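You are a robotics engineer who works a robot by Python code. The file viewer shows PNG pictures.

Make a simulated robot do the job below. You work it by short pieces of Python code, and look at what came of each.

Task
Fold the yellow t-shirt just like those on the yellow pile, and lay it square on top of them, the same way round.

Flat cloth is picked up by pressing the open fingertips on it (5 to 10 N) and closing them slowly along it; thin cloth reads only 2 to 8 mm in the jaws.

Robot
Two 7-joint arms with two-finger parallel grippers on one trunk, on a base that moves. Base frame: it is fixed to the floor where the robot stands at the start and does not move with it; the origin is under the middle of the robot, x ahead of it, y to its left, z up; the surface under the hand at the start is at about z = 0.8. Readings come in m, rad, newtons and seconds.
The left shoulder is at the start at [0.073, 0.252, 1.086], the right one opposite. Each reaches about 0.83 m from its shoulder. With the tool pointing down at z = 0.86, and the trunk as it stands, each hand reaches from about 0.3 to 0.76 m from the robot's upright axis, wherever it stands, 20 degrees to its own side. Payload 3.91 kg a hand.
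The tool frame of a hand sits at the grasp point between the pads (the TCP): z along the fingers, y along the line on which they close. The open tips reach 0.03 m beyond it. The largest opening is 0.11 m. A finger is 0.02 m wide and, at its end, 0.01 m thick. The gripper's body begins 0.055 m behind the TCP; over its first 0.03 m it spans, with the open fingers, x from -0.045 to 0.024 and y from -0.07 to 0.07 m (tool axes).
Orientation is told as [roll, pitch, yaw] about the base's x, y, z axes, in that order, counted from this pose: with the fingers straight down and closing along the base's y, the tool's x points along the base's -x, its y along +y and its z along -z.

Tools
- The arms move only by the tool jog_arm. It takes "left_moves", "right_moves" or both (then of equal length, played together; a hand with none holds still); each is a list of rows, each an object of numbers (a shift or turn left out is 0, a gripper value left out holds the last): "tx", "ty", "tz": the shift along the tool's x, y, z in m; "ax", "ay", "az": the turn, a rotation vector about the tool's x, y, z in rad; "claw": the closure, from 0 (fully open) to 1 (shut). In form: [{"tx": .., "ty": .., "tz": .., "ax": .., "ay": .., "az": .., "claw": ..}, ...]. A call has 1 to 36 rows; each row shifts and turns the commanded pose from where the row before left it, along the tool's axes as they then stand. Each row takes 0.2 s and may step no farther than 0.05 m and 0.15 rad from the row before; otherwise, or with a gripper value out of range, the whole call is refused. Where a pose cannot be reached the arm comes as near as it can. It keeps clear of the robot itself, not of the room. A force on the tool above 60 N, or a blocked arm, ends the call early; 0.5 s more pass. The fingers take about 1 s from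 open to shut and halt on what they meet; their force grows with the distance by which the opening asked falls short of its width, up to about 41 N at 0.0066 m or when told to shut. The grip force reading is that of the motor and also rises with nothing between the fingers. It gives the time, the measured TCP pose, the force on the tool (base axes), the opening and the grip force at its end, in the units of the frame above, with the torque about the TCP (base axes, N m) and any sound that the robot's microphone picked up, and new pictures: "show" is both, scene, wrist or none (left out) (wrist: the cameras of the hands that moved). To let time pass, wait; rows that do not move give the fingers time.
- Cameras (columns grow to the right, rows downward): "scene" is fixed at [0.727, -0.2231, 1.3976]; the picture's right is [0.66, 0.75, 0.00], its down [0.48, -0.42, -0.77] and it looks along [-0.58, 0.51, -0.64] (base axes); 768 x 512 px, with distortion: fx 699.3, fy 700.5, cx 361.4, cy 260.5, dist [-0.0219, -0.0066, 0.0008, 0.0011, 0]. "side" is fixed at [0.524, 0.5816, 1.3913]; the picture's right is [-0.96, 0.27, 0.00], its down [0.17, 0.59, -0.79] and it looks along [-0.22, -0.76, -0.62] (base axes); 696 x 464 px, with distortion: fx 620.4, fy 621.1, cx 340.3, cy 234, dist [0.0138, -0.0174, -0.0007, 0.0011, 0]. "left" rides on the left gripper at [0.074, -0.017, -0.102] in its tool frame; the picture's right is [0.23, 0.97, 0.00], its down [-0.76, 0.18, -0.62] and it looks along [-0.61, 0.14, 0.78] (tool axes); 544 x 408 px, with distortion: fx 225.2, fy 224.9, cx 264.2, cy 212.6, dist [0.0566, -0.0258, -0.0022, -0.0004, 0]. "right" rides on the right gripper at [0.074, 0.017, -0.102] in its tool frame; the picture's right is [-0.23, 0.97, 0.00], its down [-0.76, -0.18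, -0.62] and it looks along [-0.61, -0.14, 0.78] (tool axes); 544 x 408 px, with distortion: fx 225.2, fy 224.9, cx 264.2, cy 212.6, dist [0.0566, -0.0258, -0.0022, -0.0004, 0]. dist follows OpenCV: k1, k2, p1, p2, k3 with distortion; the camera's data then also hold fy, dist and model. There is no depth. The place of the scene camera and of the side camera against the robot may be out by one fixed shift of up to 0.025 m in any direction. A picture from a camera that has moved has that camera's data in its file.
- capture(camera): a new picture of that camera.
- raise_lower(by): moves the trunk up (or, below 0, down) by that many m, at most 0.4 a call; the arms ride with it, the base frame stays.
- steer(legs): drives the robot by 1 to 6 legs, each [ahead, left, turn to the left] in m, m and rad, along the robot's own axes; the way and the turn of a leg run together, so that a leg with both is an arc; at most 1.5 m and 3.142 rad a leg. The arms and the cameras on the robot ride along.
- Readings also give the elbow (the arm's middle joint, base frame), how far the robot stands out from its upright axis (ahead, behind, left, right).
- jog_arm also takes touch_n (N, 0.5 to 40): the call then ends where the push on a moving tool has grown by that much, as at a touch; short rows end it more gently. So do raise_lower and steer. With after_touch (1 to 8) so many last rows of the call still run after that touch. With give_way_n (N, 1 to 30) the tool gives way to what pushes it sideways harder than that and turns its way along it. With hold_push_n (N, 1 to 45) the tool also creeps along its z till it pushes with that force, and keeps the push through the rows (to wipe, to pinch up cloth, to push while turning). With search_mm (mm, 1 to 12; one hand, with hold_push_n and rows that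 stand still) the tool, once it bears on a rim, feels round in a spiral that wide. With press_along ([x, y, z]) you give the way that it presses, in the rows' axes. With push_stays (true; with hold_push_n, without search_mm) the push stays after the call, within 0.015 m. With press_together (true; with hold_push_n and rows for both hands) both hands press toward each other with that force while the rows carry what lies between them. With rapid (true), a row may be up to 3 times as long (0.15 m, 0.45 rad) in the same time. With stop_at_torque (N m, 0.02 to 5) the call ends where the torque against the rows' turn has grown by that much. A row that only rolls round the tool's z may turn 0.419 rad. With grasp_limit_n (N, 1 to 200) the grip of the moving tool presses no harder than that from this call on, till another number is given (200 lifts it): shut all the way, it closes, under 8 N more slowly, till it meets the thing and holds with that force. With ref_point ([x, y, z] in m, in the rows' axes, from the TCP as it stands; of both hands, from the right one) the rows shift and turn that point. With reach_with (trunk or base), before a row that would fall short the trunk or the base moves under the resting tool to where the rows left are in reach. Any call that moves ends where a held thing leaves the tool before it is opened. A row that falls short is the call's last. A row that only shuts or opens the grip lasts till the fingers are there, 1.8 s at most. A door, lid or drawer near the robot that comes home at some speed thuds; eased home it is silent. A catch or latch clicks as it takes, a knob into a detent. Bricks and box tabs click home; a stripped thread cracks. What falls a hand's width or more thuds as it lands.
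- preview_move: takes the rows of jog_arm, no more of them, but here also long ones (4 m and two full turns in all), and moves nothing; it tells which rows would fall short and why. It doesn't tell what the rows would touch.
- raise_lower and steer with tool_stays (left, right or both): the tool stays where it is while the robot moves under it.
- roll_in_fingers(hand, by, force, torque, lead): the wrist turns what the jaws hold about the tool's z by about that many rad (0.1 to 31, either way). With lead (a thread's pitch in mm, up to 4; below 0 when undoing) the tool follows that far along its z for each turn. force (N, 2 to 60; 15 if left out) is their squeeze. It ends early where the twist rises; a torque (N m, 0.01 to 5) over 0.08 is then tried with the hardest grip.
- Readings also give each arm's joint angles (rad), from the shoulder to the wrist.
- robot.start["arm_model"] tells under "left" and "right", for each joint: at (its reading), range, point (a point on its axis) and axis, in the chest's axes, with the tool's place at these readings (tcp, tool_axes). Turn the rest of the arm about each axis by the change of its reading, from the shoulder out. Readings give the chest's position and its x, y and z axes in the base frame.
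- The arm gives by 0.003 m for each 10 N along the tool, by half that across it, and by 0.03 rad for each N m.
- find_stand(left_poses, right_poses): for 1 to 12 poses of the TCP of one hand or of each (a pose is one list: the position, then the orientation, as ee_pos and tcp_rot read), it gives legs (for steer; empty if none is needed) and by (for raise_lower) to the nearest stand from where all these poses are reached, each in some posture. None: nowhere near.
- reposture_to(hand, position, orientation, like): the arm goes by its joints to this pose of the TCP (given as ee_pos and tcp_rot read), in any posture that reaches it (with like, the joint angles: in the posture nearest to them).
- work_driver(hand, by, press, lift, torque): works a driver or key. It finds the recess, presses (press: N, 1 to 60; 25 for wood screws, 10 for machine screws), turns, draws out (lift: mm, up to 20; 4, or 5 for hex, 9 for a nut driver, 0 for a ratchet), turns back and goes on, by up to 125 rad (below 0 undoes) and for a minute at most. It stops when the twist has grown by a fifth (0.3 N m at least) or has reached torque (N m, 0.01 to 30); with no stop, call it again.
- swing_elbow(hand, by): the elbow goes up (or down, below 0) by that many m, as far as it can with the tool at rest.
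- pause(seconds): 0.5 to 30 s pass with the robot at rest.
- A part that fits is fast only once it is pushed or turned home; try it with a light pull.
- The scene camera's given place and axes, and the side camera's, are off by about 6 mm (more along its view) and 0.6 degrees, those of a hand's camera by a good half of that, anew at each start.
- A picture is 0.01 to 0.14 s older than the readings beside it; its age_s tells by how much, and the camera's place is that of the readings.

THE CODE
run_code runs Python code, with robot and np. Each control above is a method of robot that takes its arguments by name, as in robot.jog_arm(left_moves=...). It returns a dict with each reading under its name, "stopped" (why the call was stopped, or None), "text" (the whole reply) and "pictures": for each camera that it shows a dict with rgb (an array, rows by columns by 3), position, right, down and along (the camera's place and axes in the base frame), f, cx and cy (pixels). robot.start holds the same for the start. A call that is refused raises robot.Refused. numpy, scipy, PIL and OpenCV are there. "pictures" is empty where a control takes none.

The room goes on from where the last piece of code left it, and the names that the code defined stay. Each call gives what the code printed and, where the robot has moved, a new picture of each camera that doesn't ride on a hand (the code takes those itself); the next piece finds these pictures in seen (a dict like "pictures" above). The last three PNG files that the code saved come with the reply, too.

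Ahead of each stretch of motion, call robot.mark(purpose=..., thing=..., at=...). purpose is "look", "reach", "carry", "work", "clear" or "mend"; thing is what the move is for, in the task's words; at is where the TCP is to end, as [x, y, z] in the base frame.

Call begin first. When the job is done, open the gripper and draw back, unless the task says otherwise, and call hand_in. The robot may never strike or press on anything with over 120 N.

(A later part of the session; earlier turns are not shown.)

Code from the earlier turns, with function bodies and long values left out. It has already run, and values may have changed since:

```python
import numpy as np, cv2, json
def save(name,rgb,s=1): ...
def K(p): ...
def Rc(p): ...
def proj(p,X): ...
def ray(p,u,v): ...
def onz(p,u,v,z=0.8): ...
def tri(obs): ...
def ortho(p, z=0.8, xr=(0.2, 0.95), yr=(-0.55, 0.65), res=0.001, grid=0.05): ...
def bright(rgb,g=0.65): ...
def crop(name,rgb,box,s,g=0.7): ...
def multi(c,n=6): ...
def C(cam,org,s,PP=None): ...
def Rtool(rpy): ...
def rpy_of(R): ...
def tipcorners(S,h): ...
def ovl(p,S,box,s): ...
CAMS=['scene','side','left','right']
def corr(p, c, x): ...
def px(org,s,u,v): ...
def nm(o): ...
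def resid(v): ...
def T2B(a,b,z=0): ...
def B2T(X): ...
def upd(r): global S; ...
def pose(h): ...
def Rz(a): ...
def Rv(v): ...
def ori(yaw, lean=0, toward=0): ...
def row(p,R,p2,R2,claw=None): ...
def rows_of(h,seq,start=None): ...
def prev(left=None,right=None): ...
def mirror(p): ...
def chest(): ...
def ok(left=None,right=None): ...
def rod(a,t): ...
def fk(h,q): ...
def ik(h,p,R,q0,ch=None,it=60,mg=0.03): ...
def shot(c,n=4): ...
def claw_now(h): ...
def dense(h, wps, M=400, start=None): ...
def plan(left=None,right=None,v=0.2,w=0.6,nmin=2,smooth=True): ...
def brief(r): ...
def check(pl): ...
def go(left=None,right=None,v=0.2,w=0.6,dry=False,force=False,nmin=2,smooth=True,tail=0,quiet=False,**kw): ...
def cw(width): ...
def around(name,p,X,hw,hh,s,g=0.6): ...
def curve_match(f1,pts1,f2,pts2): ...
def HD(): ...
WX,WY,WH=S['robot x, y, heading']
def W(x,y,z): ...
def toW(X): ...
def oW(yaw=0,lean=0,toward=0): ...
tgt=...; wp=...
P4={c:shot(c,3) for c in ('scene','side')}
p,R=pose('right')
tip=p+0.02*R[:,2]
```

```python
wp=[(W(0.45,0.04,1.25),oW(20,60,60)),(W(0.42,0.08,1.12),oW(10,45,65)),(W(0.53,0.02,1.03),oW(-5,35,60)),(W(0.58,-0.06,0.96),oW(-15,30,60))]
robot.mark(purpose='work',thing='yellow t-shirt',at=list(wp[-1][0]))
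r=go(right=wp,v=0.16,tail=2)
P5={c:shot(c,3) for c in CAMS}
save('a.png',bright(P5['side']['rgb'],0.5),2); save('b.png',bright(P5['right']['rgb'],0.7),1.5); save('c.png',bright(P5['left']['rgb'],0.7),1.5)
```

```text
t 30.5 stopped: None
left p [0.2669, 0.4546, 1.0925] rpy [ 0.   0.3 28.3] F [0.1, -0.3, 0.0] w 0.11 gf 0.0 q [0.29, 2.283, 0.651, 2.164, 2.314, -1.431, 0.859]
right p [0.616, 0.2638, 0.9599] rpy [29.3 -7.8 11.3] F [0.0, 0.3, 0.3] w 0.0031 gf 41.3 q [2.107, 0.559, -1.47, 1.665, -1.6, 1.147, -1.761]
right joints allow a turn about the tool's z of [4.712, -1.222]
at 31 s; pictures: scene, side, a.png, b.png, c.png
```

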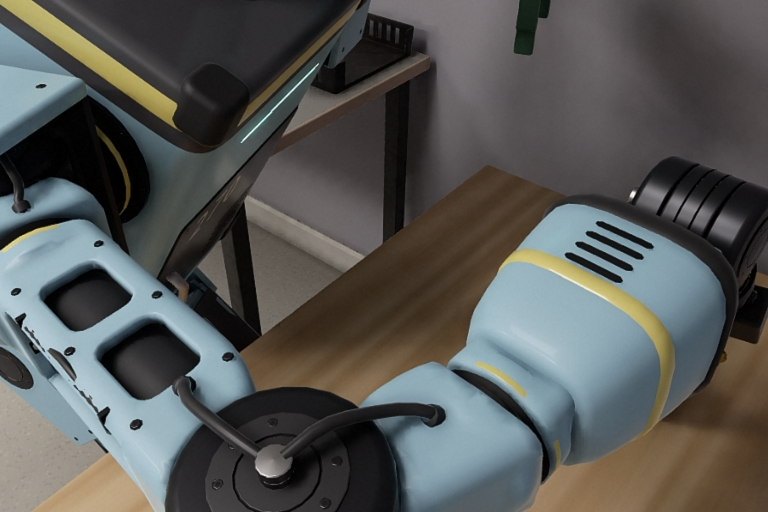

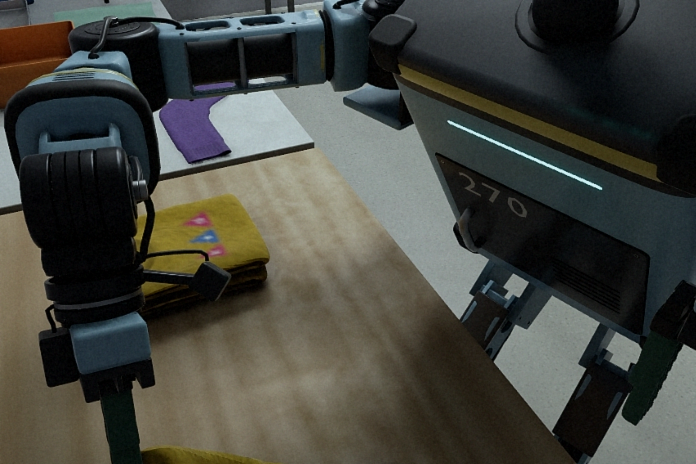

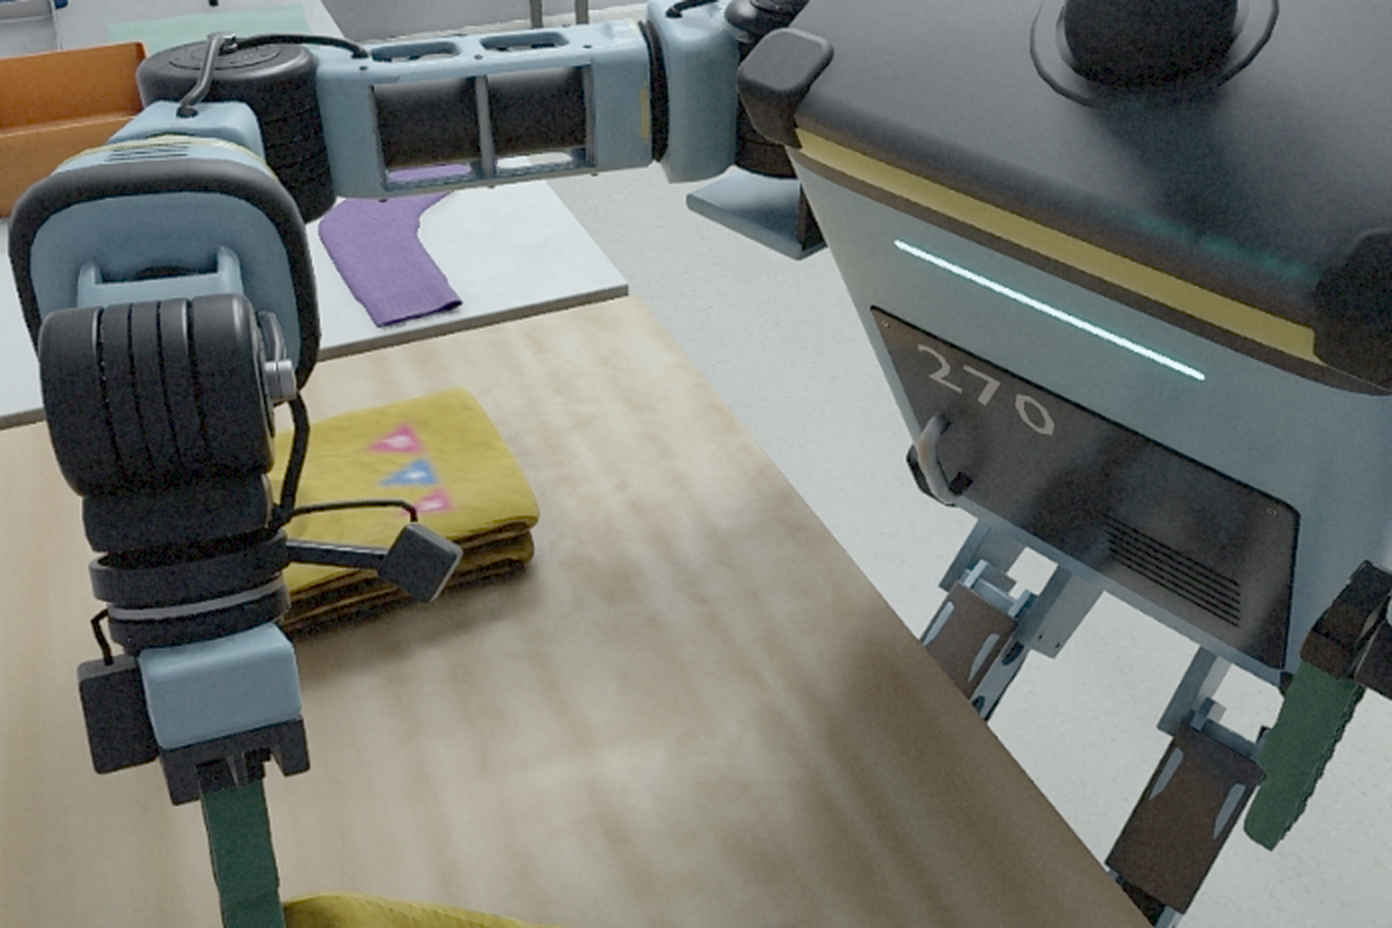

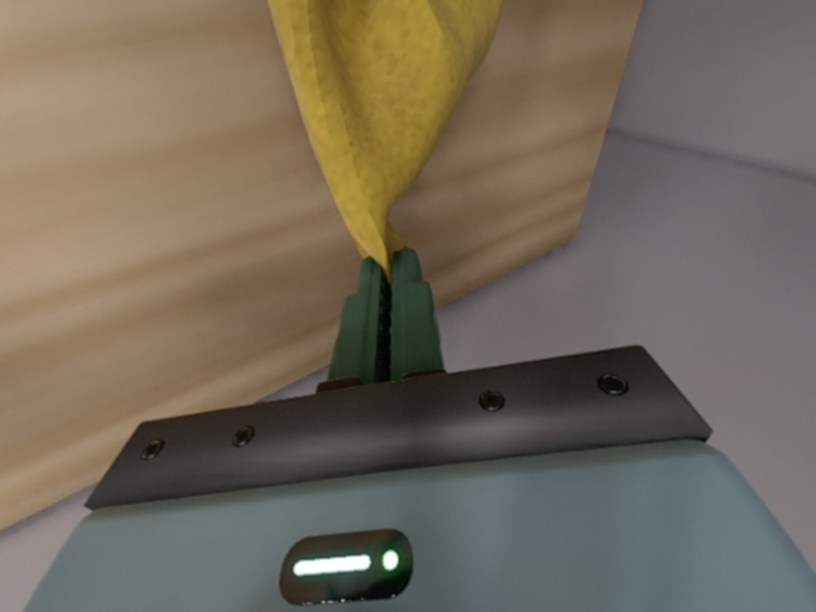

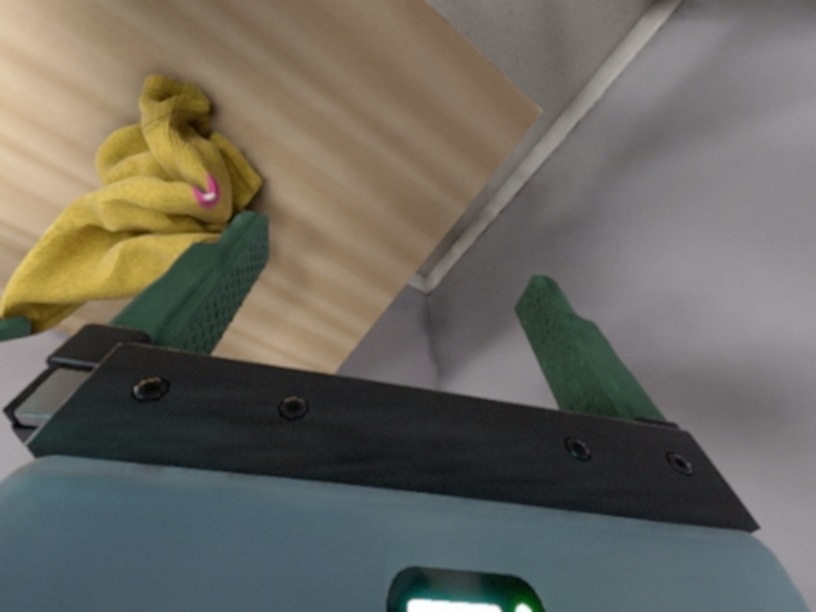

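```python
tp=np.array([0.60,0.44,0.97]); tR=ori(-95,20,-85)
q,e,pts=ik('left',tp,tR,[2.0,0.7,-1.4,1.8,1.64,-1.4,-0.5]); print(q,e,pts[3],toW(tp))
robot.mark(purpose='reach',thing='hem corner of the yellow t-shirt',at=list(tp))
r=upd(robot.reposture_to(hand='left',position=[float(x) for x in tp],orientation=[float(x) for x in rpy_of(tR)],like=[float(x) for x in q])); brief(r)
P5={c:shot(c,3) for c in CAMS}
save('c.png',bright(P5['left']['rgb'],0.7),2.3)
```

```text
[ 2.13    0.2155 -1.3691  0.7713  1.7861 -1.6762 -1.5611] 7.01534127184117e-05 [0.2893 0.4903 1.1029] [0.6501 0.1031 0.97  ]
t 36.1 stopped: None
left p [0.5996, 0.4403, 0.9701] rpy [  3.6 -19.9 -95.6] F [0.0, -0.8, -0.5] w 0.11 gf 0.0 q [2.131, 0.216, -1.358, 0.771, 1.782, -1.684, -1.559]
right p [0.616, 0.2637, 0.9601] rpy [29.1 -7.4 11.4] F [-0.1, 0.3, 0.0] w 0.0031 gf 41.2 q [2.114, 0.555, -1.466, 1.662, -1.59, 1.157, -1.765]
at 36 s; pictures: scene, side, c.png
```

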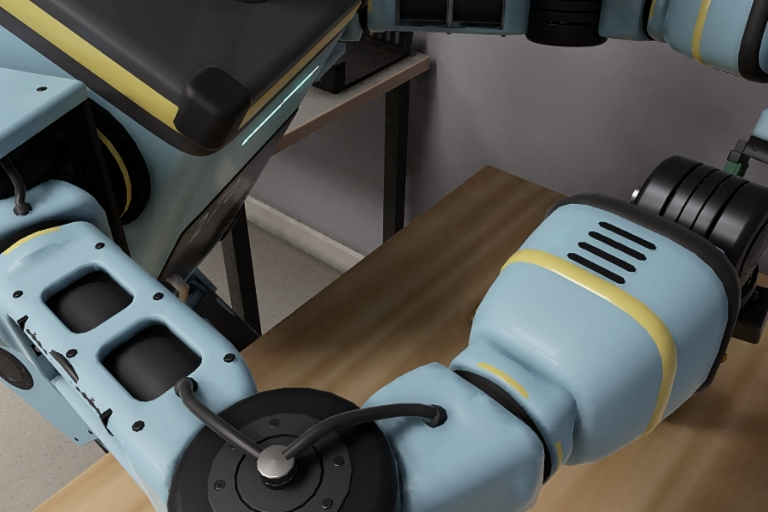

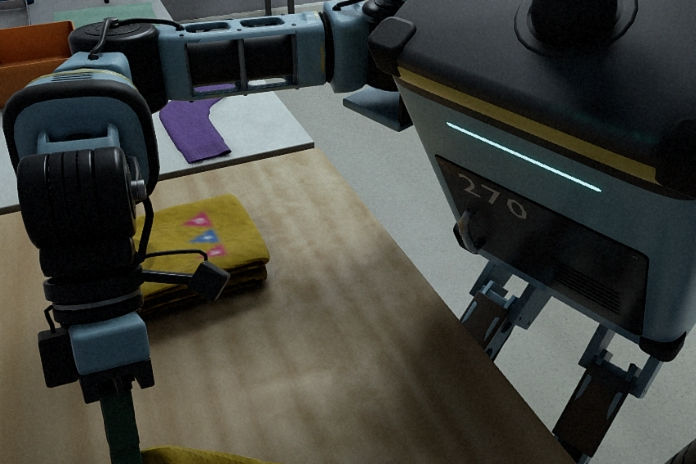

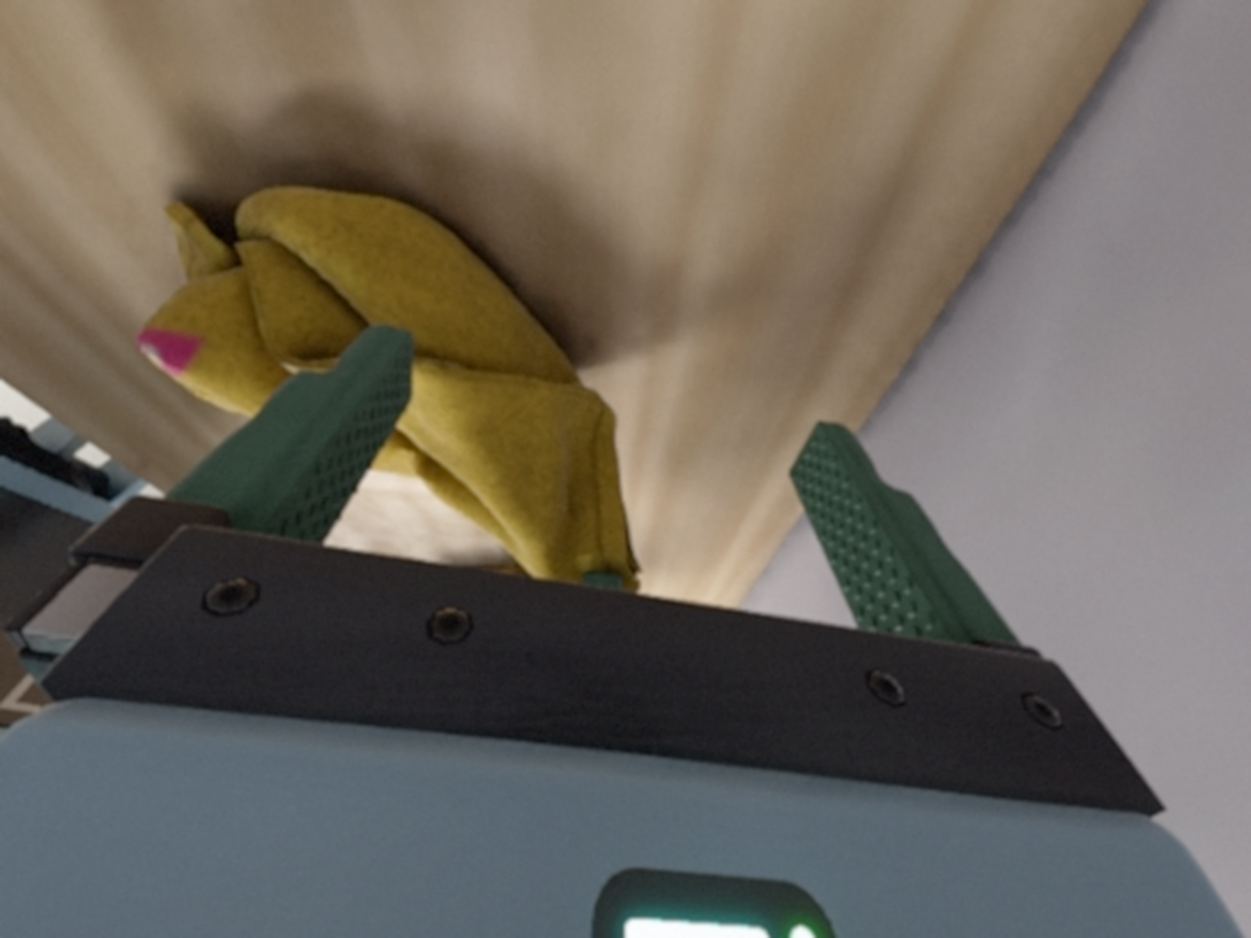

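```python
f=C('left',(0,0),2.3,P5)
for uv in[(240,205),(300,187),(400,198),(470,250),(530,315),(578,378)]:
    print(uv,[toW(onz(*f(*uv),z)) for z in(0.80,0.83)])
for uv in[(607,400),(420,360),(290,362),(245,243),(637,580)]:
    print(uv,[toW(onz(*f(*uv),z)) for z in(0.84,0.87,0.9,0.93)])
p,R=pose('right');print(toW(p+0.03*R[:,2]))
print([toW(onz(P5['scene'],724,357,z)) for z in(0.8,0.85,0.9,0.93)])
crop('a.png',P5['left']['rgb'],(50,60,310,270),4.5,0.6)
crop('b.png',P5['scene']['rgb'],(660,290,768,420),6,0.6)
```

```text
(240, 205) [array([0.4675, 0.128 , 0.8   ]), array([0.4952, 0.1373, 0.83  ])]
(300, 187) [array([0.501 , 0.1253, 0.8   ]), array([0.5245, 0.1349, 0.83  ])]
(400, 198) [array([0.5405, 0.107 , 0.8   ]), array([0.5589, 0.1189, 0.83  ])]
(470, 250) [array([0.5562, 0.0748, 0.8   ]), array([0.5726, 0.0909, 0.83  ])]
(530, 315) [array([0.5657, 0.0299, 0.8   ]), array([0.5809, 0.0517, 0.83  ])]
(578, 378) [array([ 0.5713, -0.025 ,  0.8   ]), array([0.5858, 0.0038, 0.83  ])]
(607, 400) [array([ 0.5992, -0.008 ,  0.84  ]), array([0.6123, 0.0241, 0.87  ]), array([0.6255, 0.0562, 0.9   ]), array([0.6387, 0.0884, 0.93  ])]
(420, 360) [array([0.5177, 0.0513, 0.84  ]), array([0.5434, 0.0743, 0.87  ]), array([0.5691, 0.0973, 0.9   ]), array([0.5948, 0.1203, 0.93  ])]
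(290, 362) [array([0.4514, 0.071 , 0.84  ]), array([0.4873, 0.091 , 0.87  ]), array([0.5232, 0.1109, 0.9   ]), array([0.5592, 0.1309, 0.93  ])]
(245, 243) [array([0.4916, 0.1281, 0.84  ]), array([0.5213, 0.1393, 0.87  ]), array([0.5511, 0.1504, 0.9   ]), array([0.5808, 0.1616, 0.93  ])]
(637, 580) [array([ 0.5306, -0.277 ,  0.84  ]), array([ 0.5543, -0.2035,  0.87  ]), array([ 0.578 , -0.1299,  0.9   ]), array([ 0.6017, -0.0564,  0.93  ])]
[ 0.5878 -0.0466  0.9341]
[array([0.6468, 0.0876, 0.8   ]), array([0.6296, 0.0329, 0.85  ]), array([ 0.6125, -0.0218,  0.9   ]), array([ 0.6021, -0.0547,  0.93  ])]
at 36 s; pictures: a.png, b.png
```

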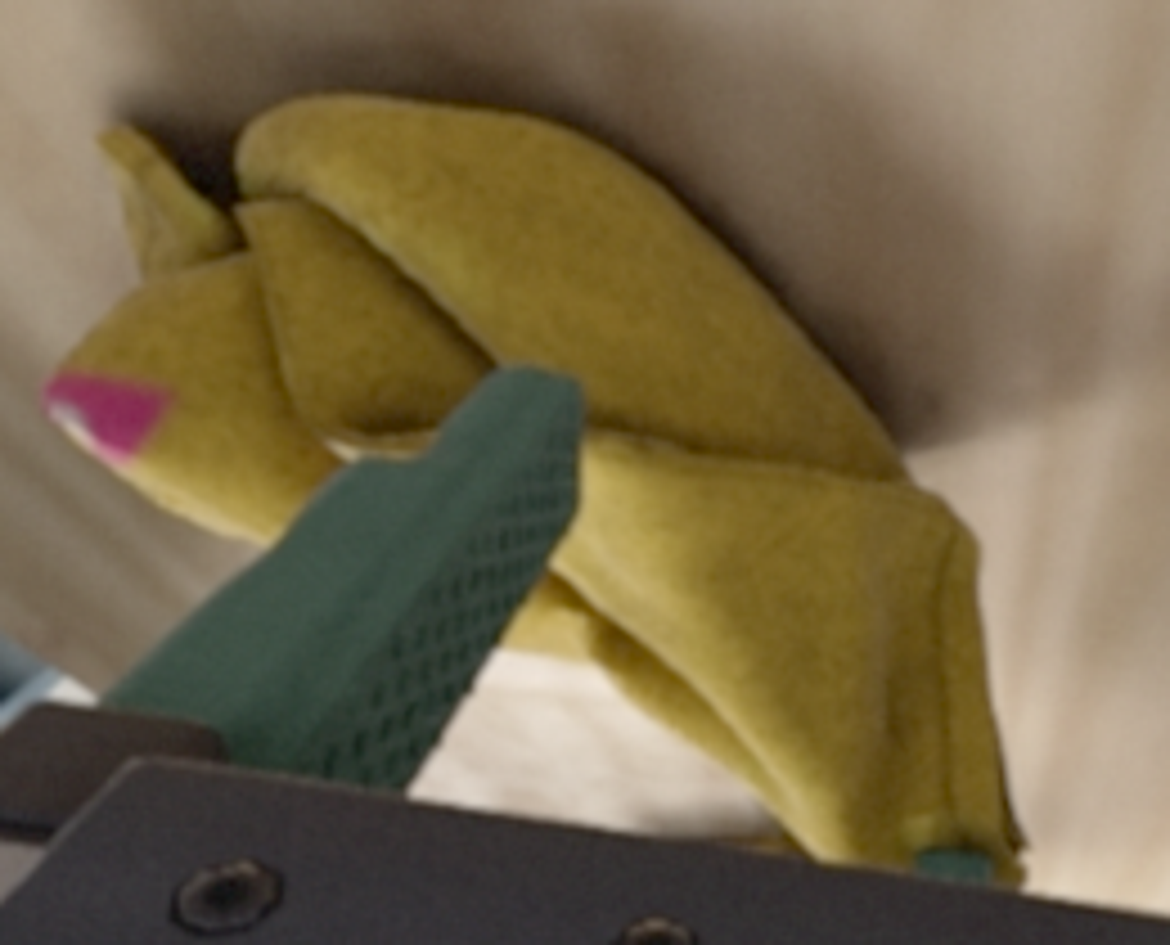

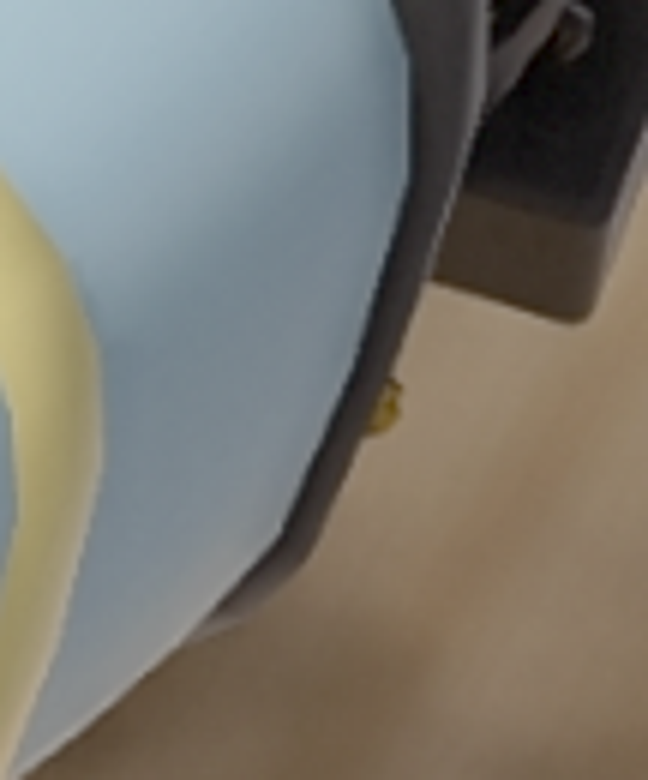

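```python
wp=[(W(0.545,-0.185,0.905),oW(-25,25,65))]
robot.mark(purpose='work',thing='yellow t-shirt',at=list(wp[-1][0]))
r=go(right=wp,v=0.1,tail=1)
P6={c:shot(c,3) for c in CAMS}
crop('a.png',P6['left']['rgb'],(50,60,330,280),4.2,0.6); save('b.png',bright(P6['right']['rgb'],0.7),2); crop('c.png',P6['side']['rgb'],(40,280,400,464),3.3,0.45)
```

```text
t 38.5 stopped: None
left p [0.5994, 0.4406, 0.9702] rpy [  3.6 -20.  -95.5] F [0.4, -0.9, -0.4] w 0.11 gf 0.1 q [2.133, 0.216, -1.356, 0.771, 1.782, -1.684, -1.557]
right p [0.6448, 0.1366, 0.904] rpy [25.2  0.   3.6] F [0.0, 0.4, 0.3] w 0.0031 gf 40.9 q [2.028, 0.881, -1.494, 1.822, -1.527, 1.166, -1.784]
right joints allow a turn about the tool's z of [4.712, -1.222]
at 39 s; pictures: scene, side, a.png, b.png, c.png
```

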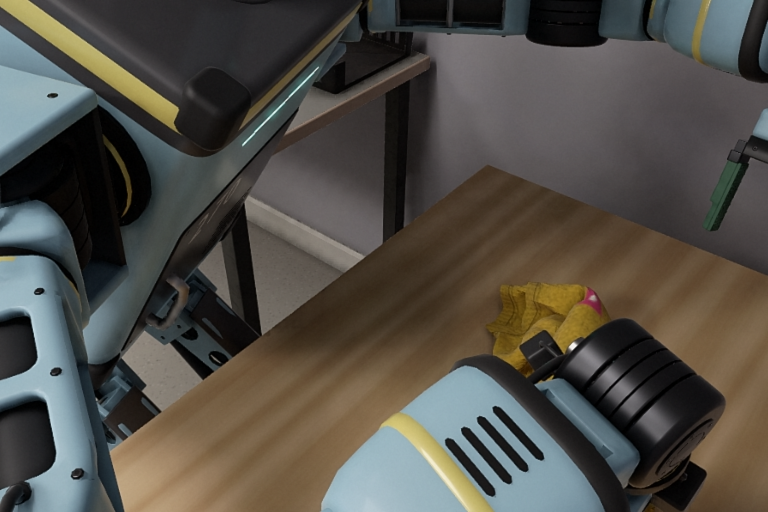

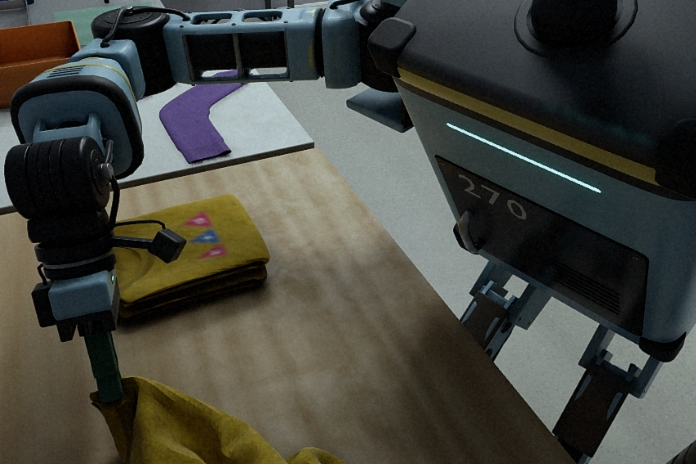

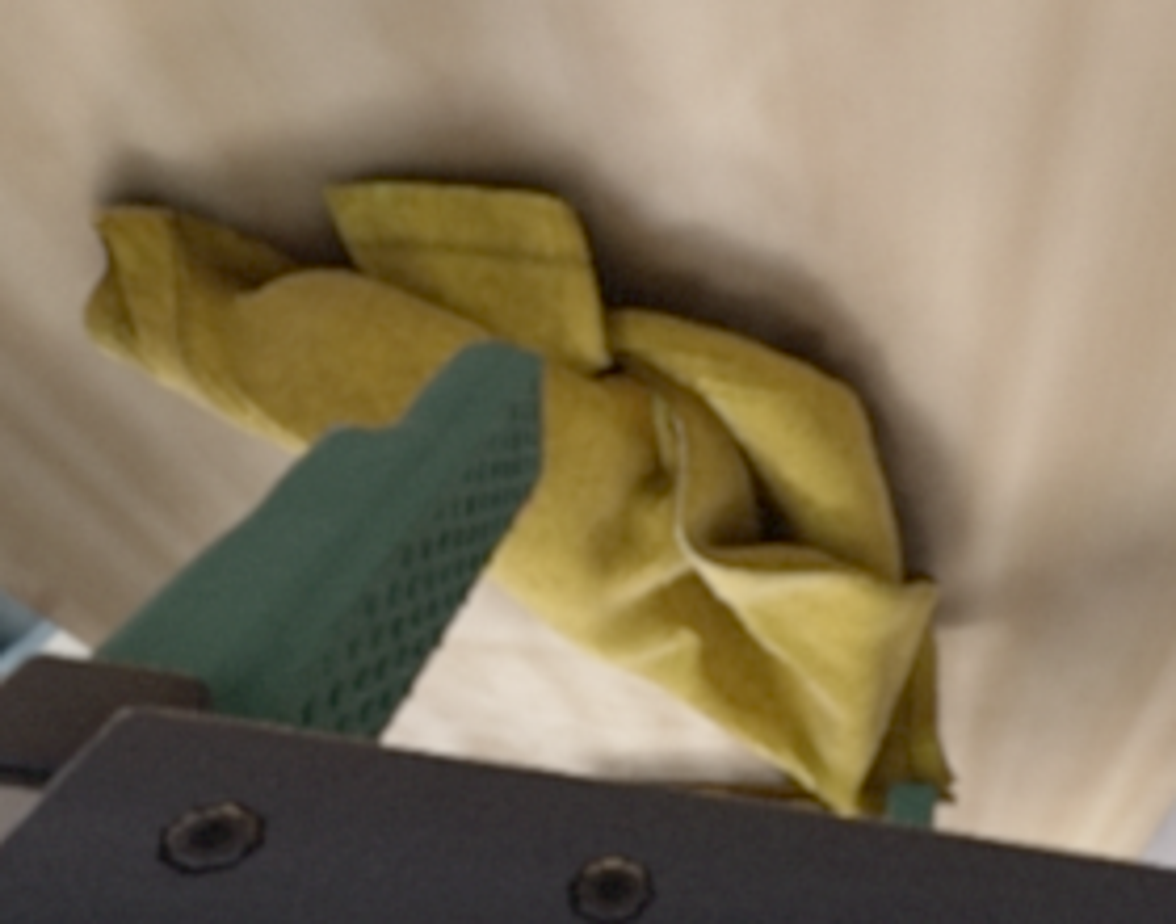

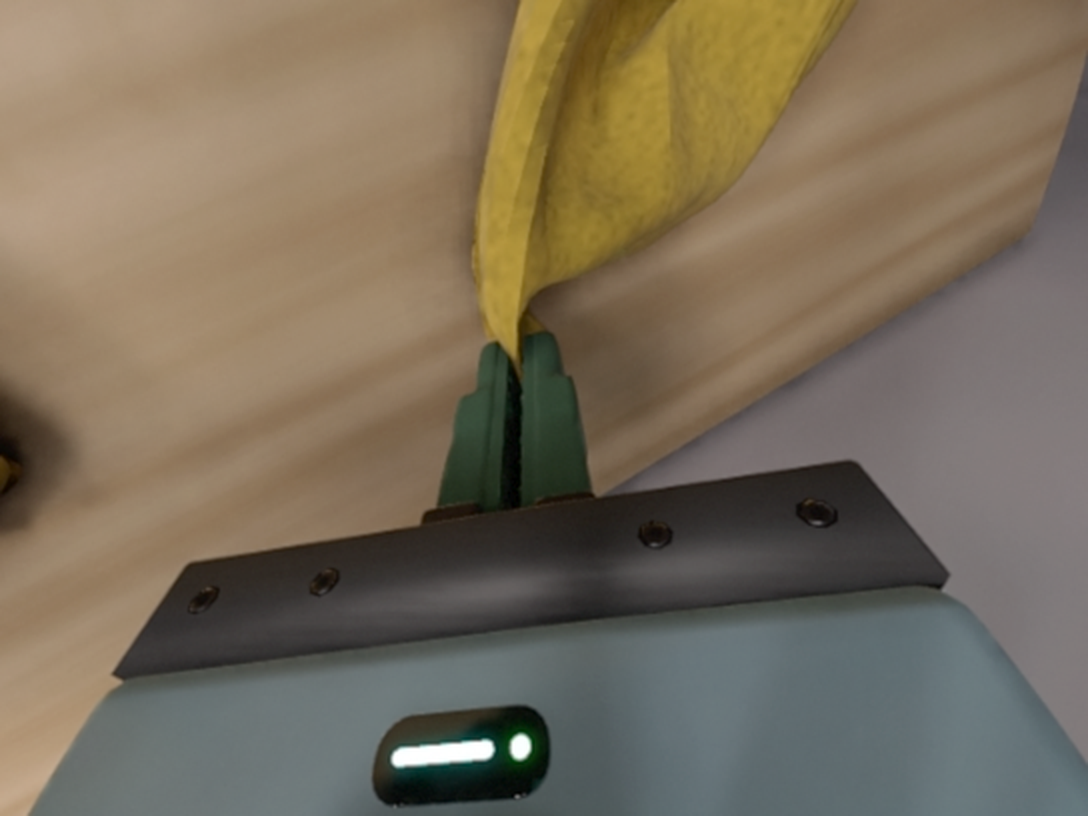

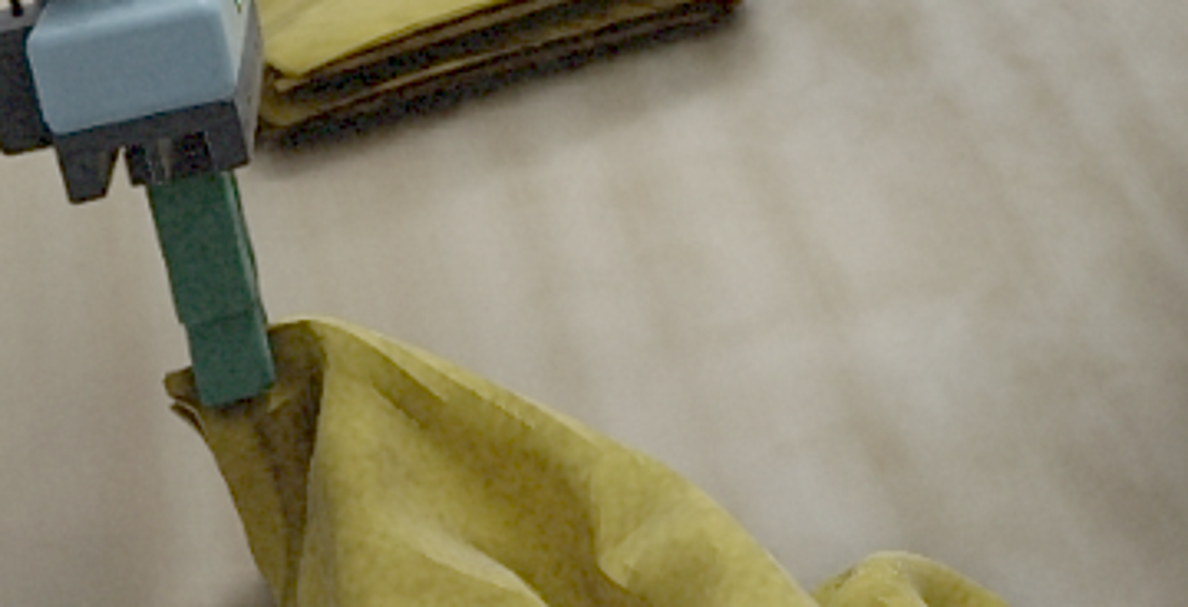

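```python
f=C('left',(50,60),4.2,P6)
for uv in[(935,585),(700,560),(860,395),(900,580)]:
    print(uv,[toW(onz(*f(*uv),z)) for z in(0.80,0.83,0.86,0.89)])
p,R=pose('right');print(toW(p+0.03*R[:,2]))
robot.mark(purpose='clear',thing='yellow t-shirt',at=list(W(0.55,-0.2,0.855)))
r=go(right=[(W(0.55,-0.195,0.858),oW(-25,25,65)),(W(0.55,-0.195,0.858),None,cw(0.04))],v=0.1,tail=1)
robot.mark(purpose='reach',thing='hem corner of the yellow t-shirt',at=list(W(0.58,-0.11,0.96)))
r=go(right=[(W(0.545,-0.205,0.91),oW(-25,18,65),cw(0.06)),(W(0.57,-0.12,0.965),oW(-25,0,65),cw(0.07))],v=0.15)
P7={c:shot(c,3) for c in CAMS}
crop('a.png',P7['left']['rgb'],(50,60,330,280),4.2,0.6); crop('b.png',P7['right']['rgb'],(100,0,460,270),3.3,0.7); crop('c.png',P7['side']['rgb'],(40,280,400,464),3.3,0.45)
```

```text
(935, 585) [array([ 0.5721, -0.1214,  0.8   ]), array([ 0.5865, -0.0801,  0.83  ]), array([ 0.6008, -0.0389,  0.86  ]), array([0.6152, 0.0023, 0.89  ])]
(700, 560) [array([ 0.483 , -0.0733,  0.8   ]), array([ 0.5088, -0.0382,  0.83  ]), array([ 0.5345, -0.0032,  0.86  ]), array([0.5603, 0.0319, 0.89  ])]
(860, 395) [array([ 0.5841, -0.0074,  0.8   ]), array([0.5969, 0.0192, 0.83  ]), array([0.6098, 0.0459, 0.86  ]), array([0.6226, 0.0725, 0.89  ])]
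(900, 580) [array([ 0.5589, -0.1131,  0.8   ]), array([ 0.5749, -0.0729,  0.83  ]), array([ 0.591 , -0.0328,  0.86  ]), array([0.6071, 0.0074, 0.89  ])]
[ 0.5505 -0.1734  0.8769]
t 45.4 stopped: None
left p [0.5995, 0.4405, 0.9702] rpy [  3.6 -20.  -95.5] F [0.1, -0.7, -0.4] w 0.11 gf 0.1 q [2.133, 0.216, -1.356, 0.771, 1.782, -1.684, -1.557]
right p [0.6537, 0.1296, 0.858] rpy [25.2  0.   3.3] F [-0.1, 0.1, 0.1] w 0.0401 gf 0.0 q [1.943, 0.888, -1.517, 1.789, -1.58, 1.093, -1.829]
right joints allow a turn about the tool's z of [4.712, -1.047]
t 47.6 stopped: None
left p [0.5995, 0.4406, 0.9701] rpy [  3.6 -20.  -95.5] F [0.1, -0.7, -0.3] w 0.11 gf 0.1 q [2.131, 0.216, -1.358, 0.771, 1.782, -1.684, -1.557]
right p [0.6357, 0.207, 0.9649] rpy [-0.3  0.   3.1] F [-0.7, 0.3, 0.1] w 0.0692 gf 0.0 q [2.238, 0.428, -1.562, 1.433, -1.463, 1.655, -1.688]
right joints allow a turn about the tool's z of [4.712, -1.222]
at 48 s; pictures: scene, side, a.png, b.png, c.png
```

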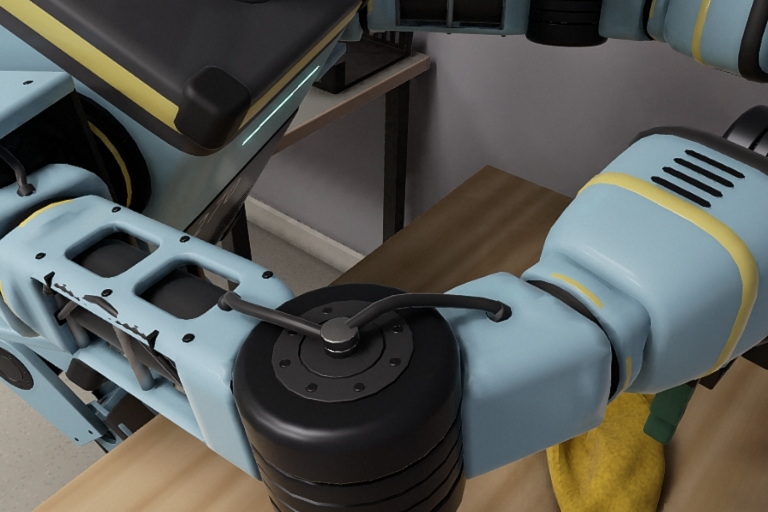

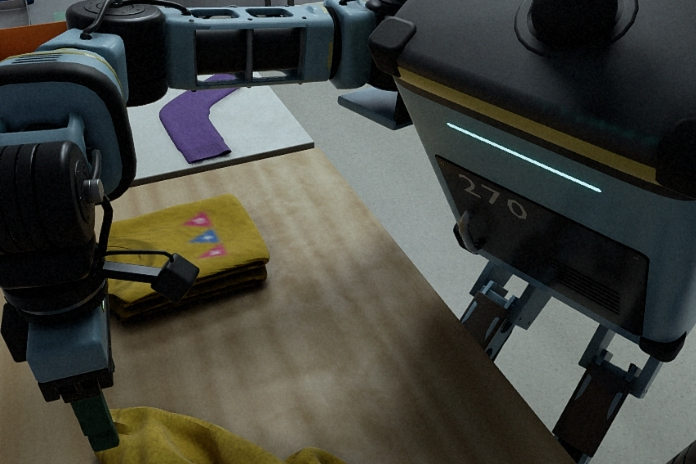

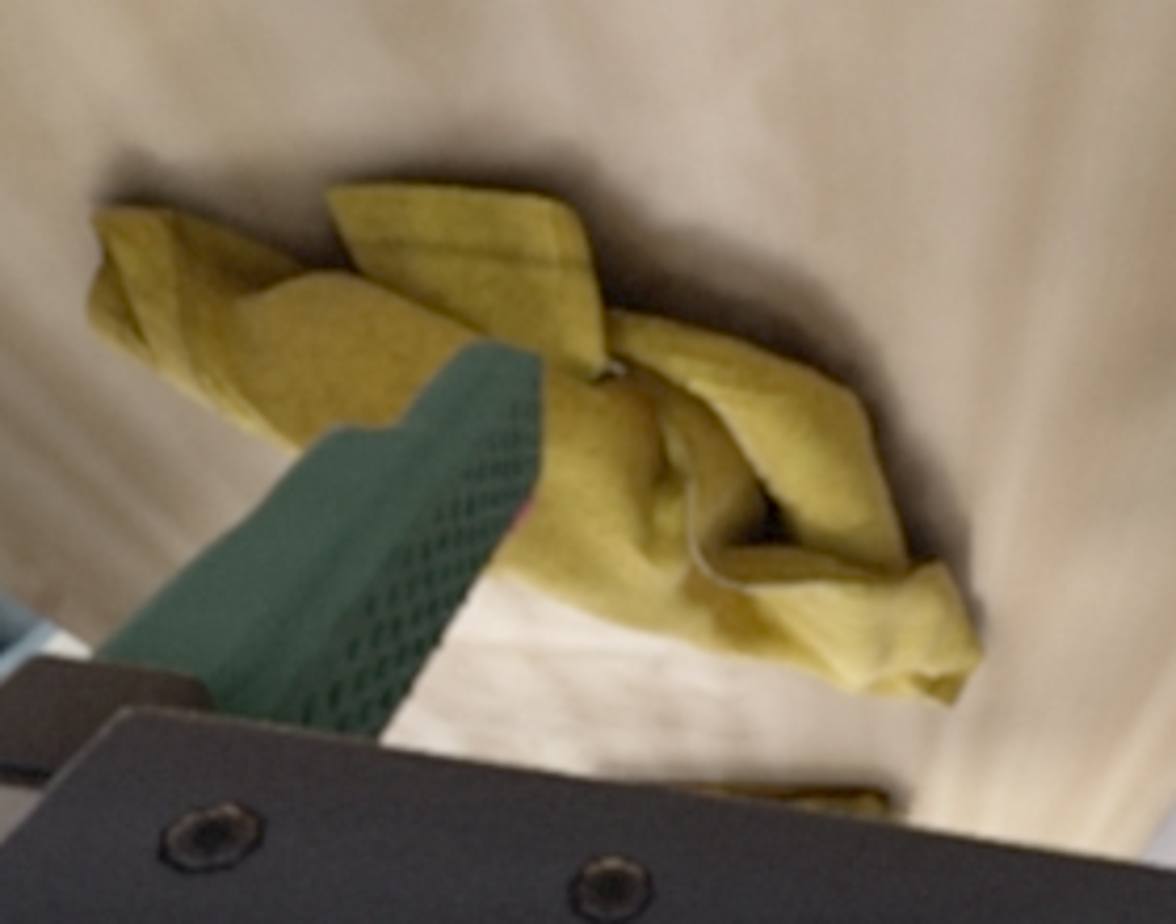

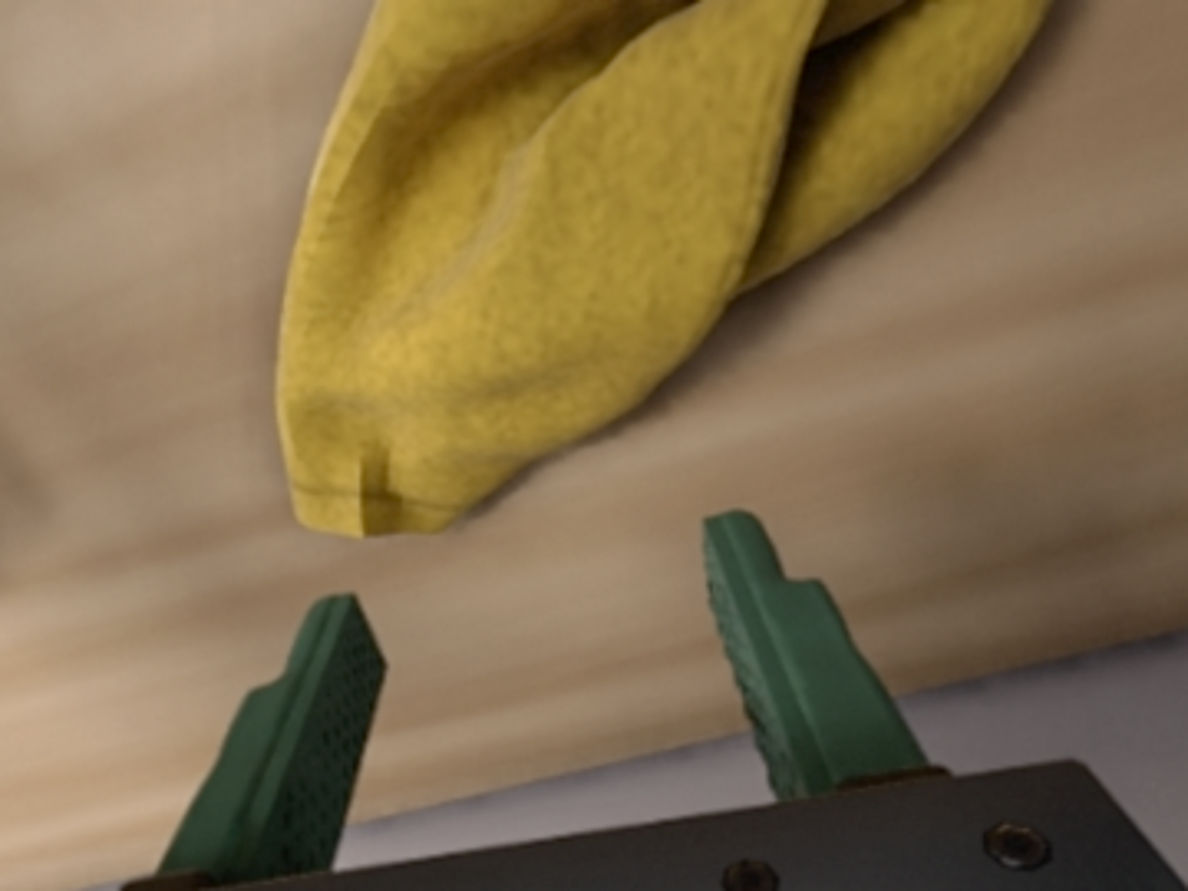

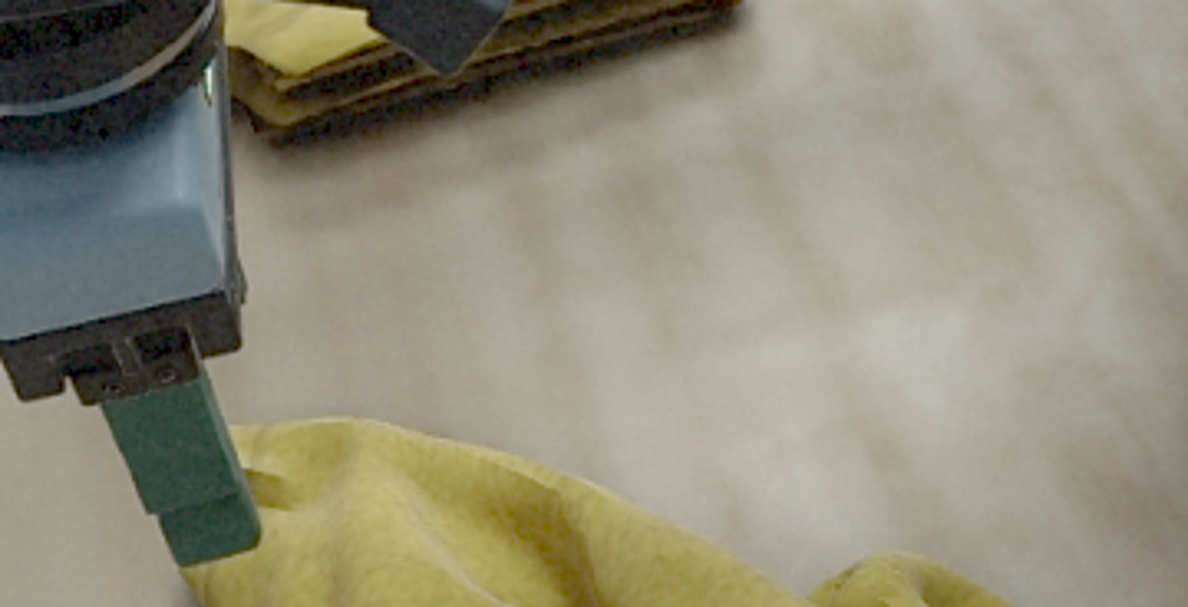

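```python
fl=C('left',(50,60),4.2,P7); fr=C('right',(100,0),3.3,P7)
def cmW(f1,pts1,f2,pts2):
    pts2=np.array(pts2,float); t=np.linspace(0,len(pts2)-1,100); d2=np.c_[np.interp(t,range(len(pts2)),pts2[:,0]),np.interp(t,range(len(pts2)),pts2[:,1])]
    for a in pts1:
        best=min(((tri([f1(*a),f2(*b)]),b) for b in d2),key=lambda x:x[0][1].sum()); print(a,toW(best[0][0]),best[0][1],best[1].round())
cmW(fr,[(450,520),(540,462),(640,405),(700,345),(740,290),(770,200),(795,100),(825,10)],fl,[(955,700),(982,660),(965,610),(945,565),(910,572),(850,558),(800,548),(720,548),(695,520)])
print('ridge'); cmW(fr,[(530,150),(580,90),(640,40),(700,3)],fl,[(860,680),(800,610),(740,590),(700,565),(690,500)])
print('C wing'); cmW(fr,[(760,283),(850,230),(930,170),(1000,85)],fl,[(905,565),(880,470),(860,395),(760,345),(660,312)])
def orthoW(p,z=0.80,xr=(0.15,0.8),yr=(-0.4,0.4),res=0.0008,grid=0.05,g=0.7):
    xs=np.arange(xr[1],xr[0],-res); ys=np.arange(yr[1],yr[0],-res); YY,XX=np.meshgrid(ys,xs)
    X=np.c_[WX+XX.ravel()*np.cos(WH)-YY.ravel()*np.sin(WH),WY+XX.ravel()*np.sin(WH)+YY.ravel()*np.cos(WH),np.full(XX.size,z)]
    uv=proj(p,X).astype(np.float32)
    im=np.ascontiguousarray(cv2.remap(bright(p['rgb'],g),uv[:,0].reshape(XX.shape),uv[:,1].reshape(XX.shape),cv2.INTER_CUBIC)); ov=im.copy()
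    gx=np.arange(np.ceil(xr[0]/grid-1e-6)*grid,xr[1],grid); gy=np.arange(np.ceil(yr[0]/grid-1e-6)*grid,yr[1],grid)
    for x in gx: r=int(round((xr[1]-x)/res)); cv2.line(ov,(0,r),(im.shape[1],r),(0,255,255),1)
    for y in gy: c=int(round((yr[1]-y)/res)); cv2.line(ov,(c,0),(c,im.shape[0]),(0,255,255),1)
    im=cv2.addWeighted(ov,0.25,im,0.75,0)
    for x in gx: cv2.putText(im,'%.2f'%x,(2,int(round((xr[1]-x)/res))-2),0,0.42,(255,255,255),1)
    for y in gy: cv2.putText(im,'%.2f'%y,(int(round((yr[1]-y)/res))+2,12),0,0.42,(255,255,255),1)
    return im
save('a.png',orthoW(P7['right'],0.825,(0.4,0.66),(-0.26,0.06),0.0003,0.02))
save('b.png',orthoW(P7['left'],0.82,(0.25,0.7),(-0.26,0.22),0.0005,0.05))
```

```text
(450, 520) [ 0.5799 -0.1682  0.8145] [0.0008 0.0008] [981. 661.]
(540, 462) [ 0.5843 -0.1301  0.8138] [0.0002 0.0002] [967. 617.]
(640, 405) [ 0.5886 -0.0925  0.8183] [0.0002 0.0002] [950. 576.]
(700, 345) [ 0.5821 -0.0687  0.8303] [0.0001 0.0001] [914. 571.]
(740, 290) [ 0.5748 -0.0531  0.8365] [0.0004 0.0004] [878. 565.]
(770, 200) [ 0.5618 -0.0383  0.8391] [0.0001 0.0001] [829. 554.]
(795, 100) [ 0.5478 -0.0256  0.8423] [0.0001 0.0001] [776. 548.]
(825, 10) [ 0.5373 -0.0149  0.8476] [0.0001 0.0001] [731. 548.]
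ridge
(530, 150) [ 0.517  -0.0795  0.8237] [0. 0.] [773. 601.]
(580, 90) [ 0.5157 -0.0627  0.8303] [0.0001 0.0001] [748. 593.]
(640, 40) [ 0.5171 -0.047   0.8365] [0. 0.] [729. 583.]
(700, 3) [ 0.5201 -0.0341  0.8421] [0.0001 0.0001] [717. 575.]
C wing
(760, 283) [ 0.5814 -0.0472  0.8218] [0.0002 0.0002] [893. 519.]
(850, 230) [ 0.5861 -0.0217  0.8197] [0.0001 0.0001] [879. 466.]
(930, 170) [0.5891 0.0024 0.8118] [0. 0.] [860. 397.]
(1000, 85) [0.5815 0.0209 0.8169] [0.0001 0.0001] [814. 372.]
at 48 s; pictures: a.png, b.png
```

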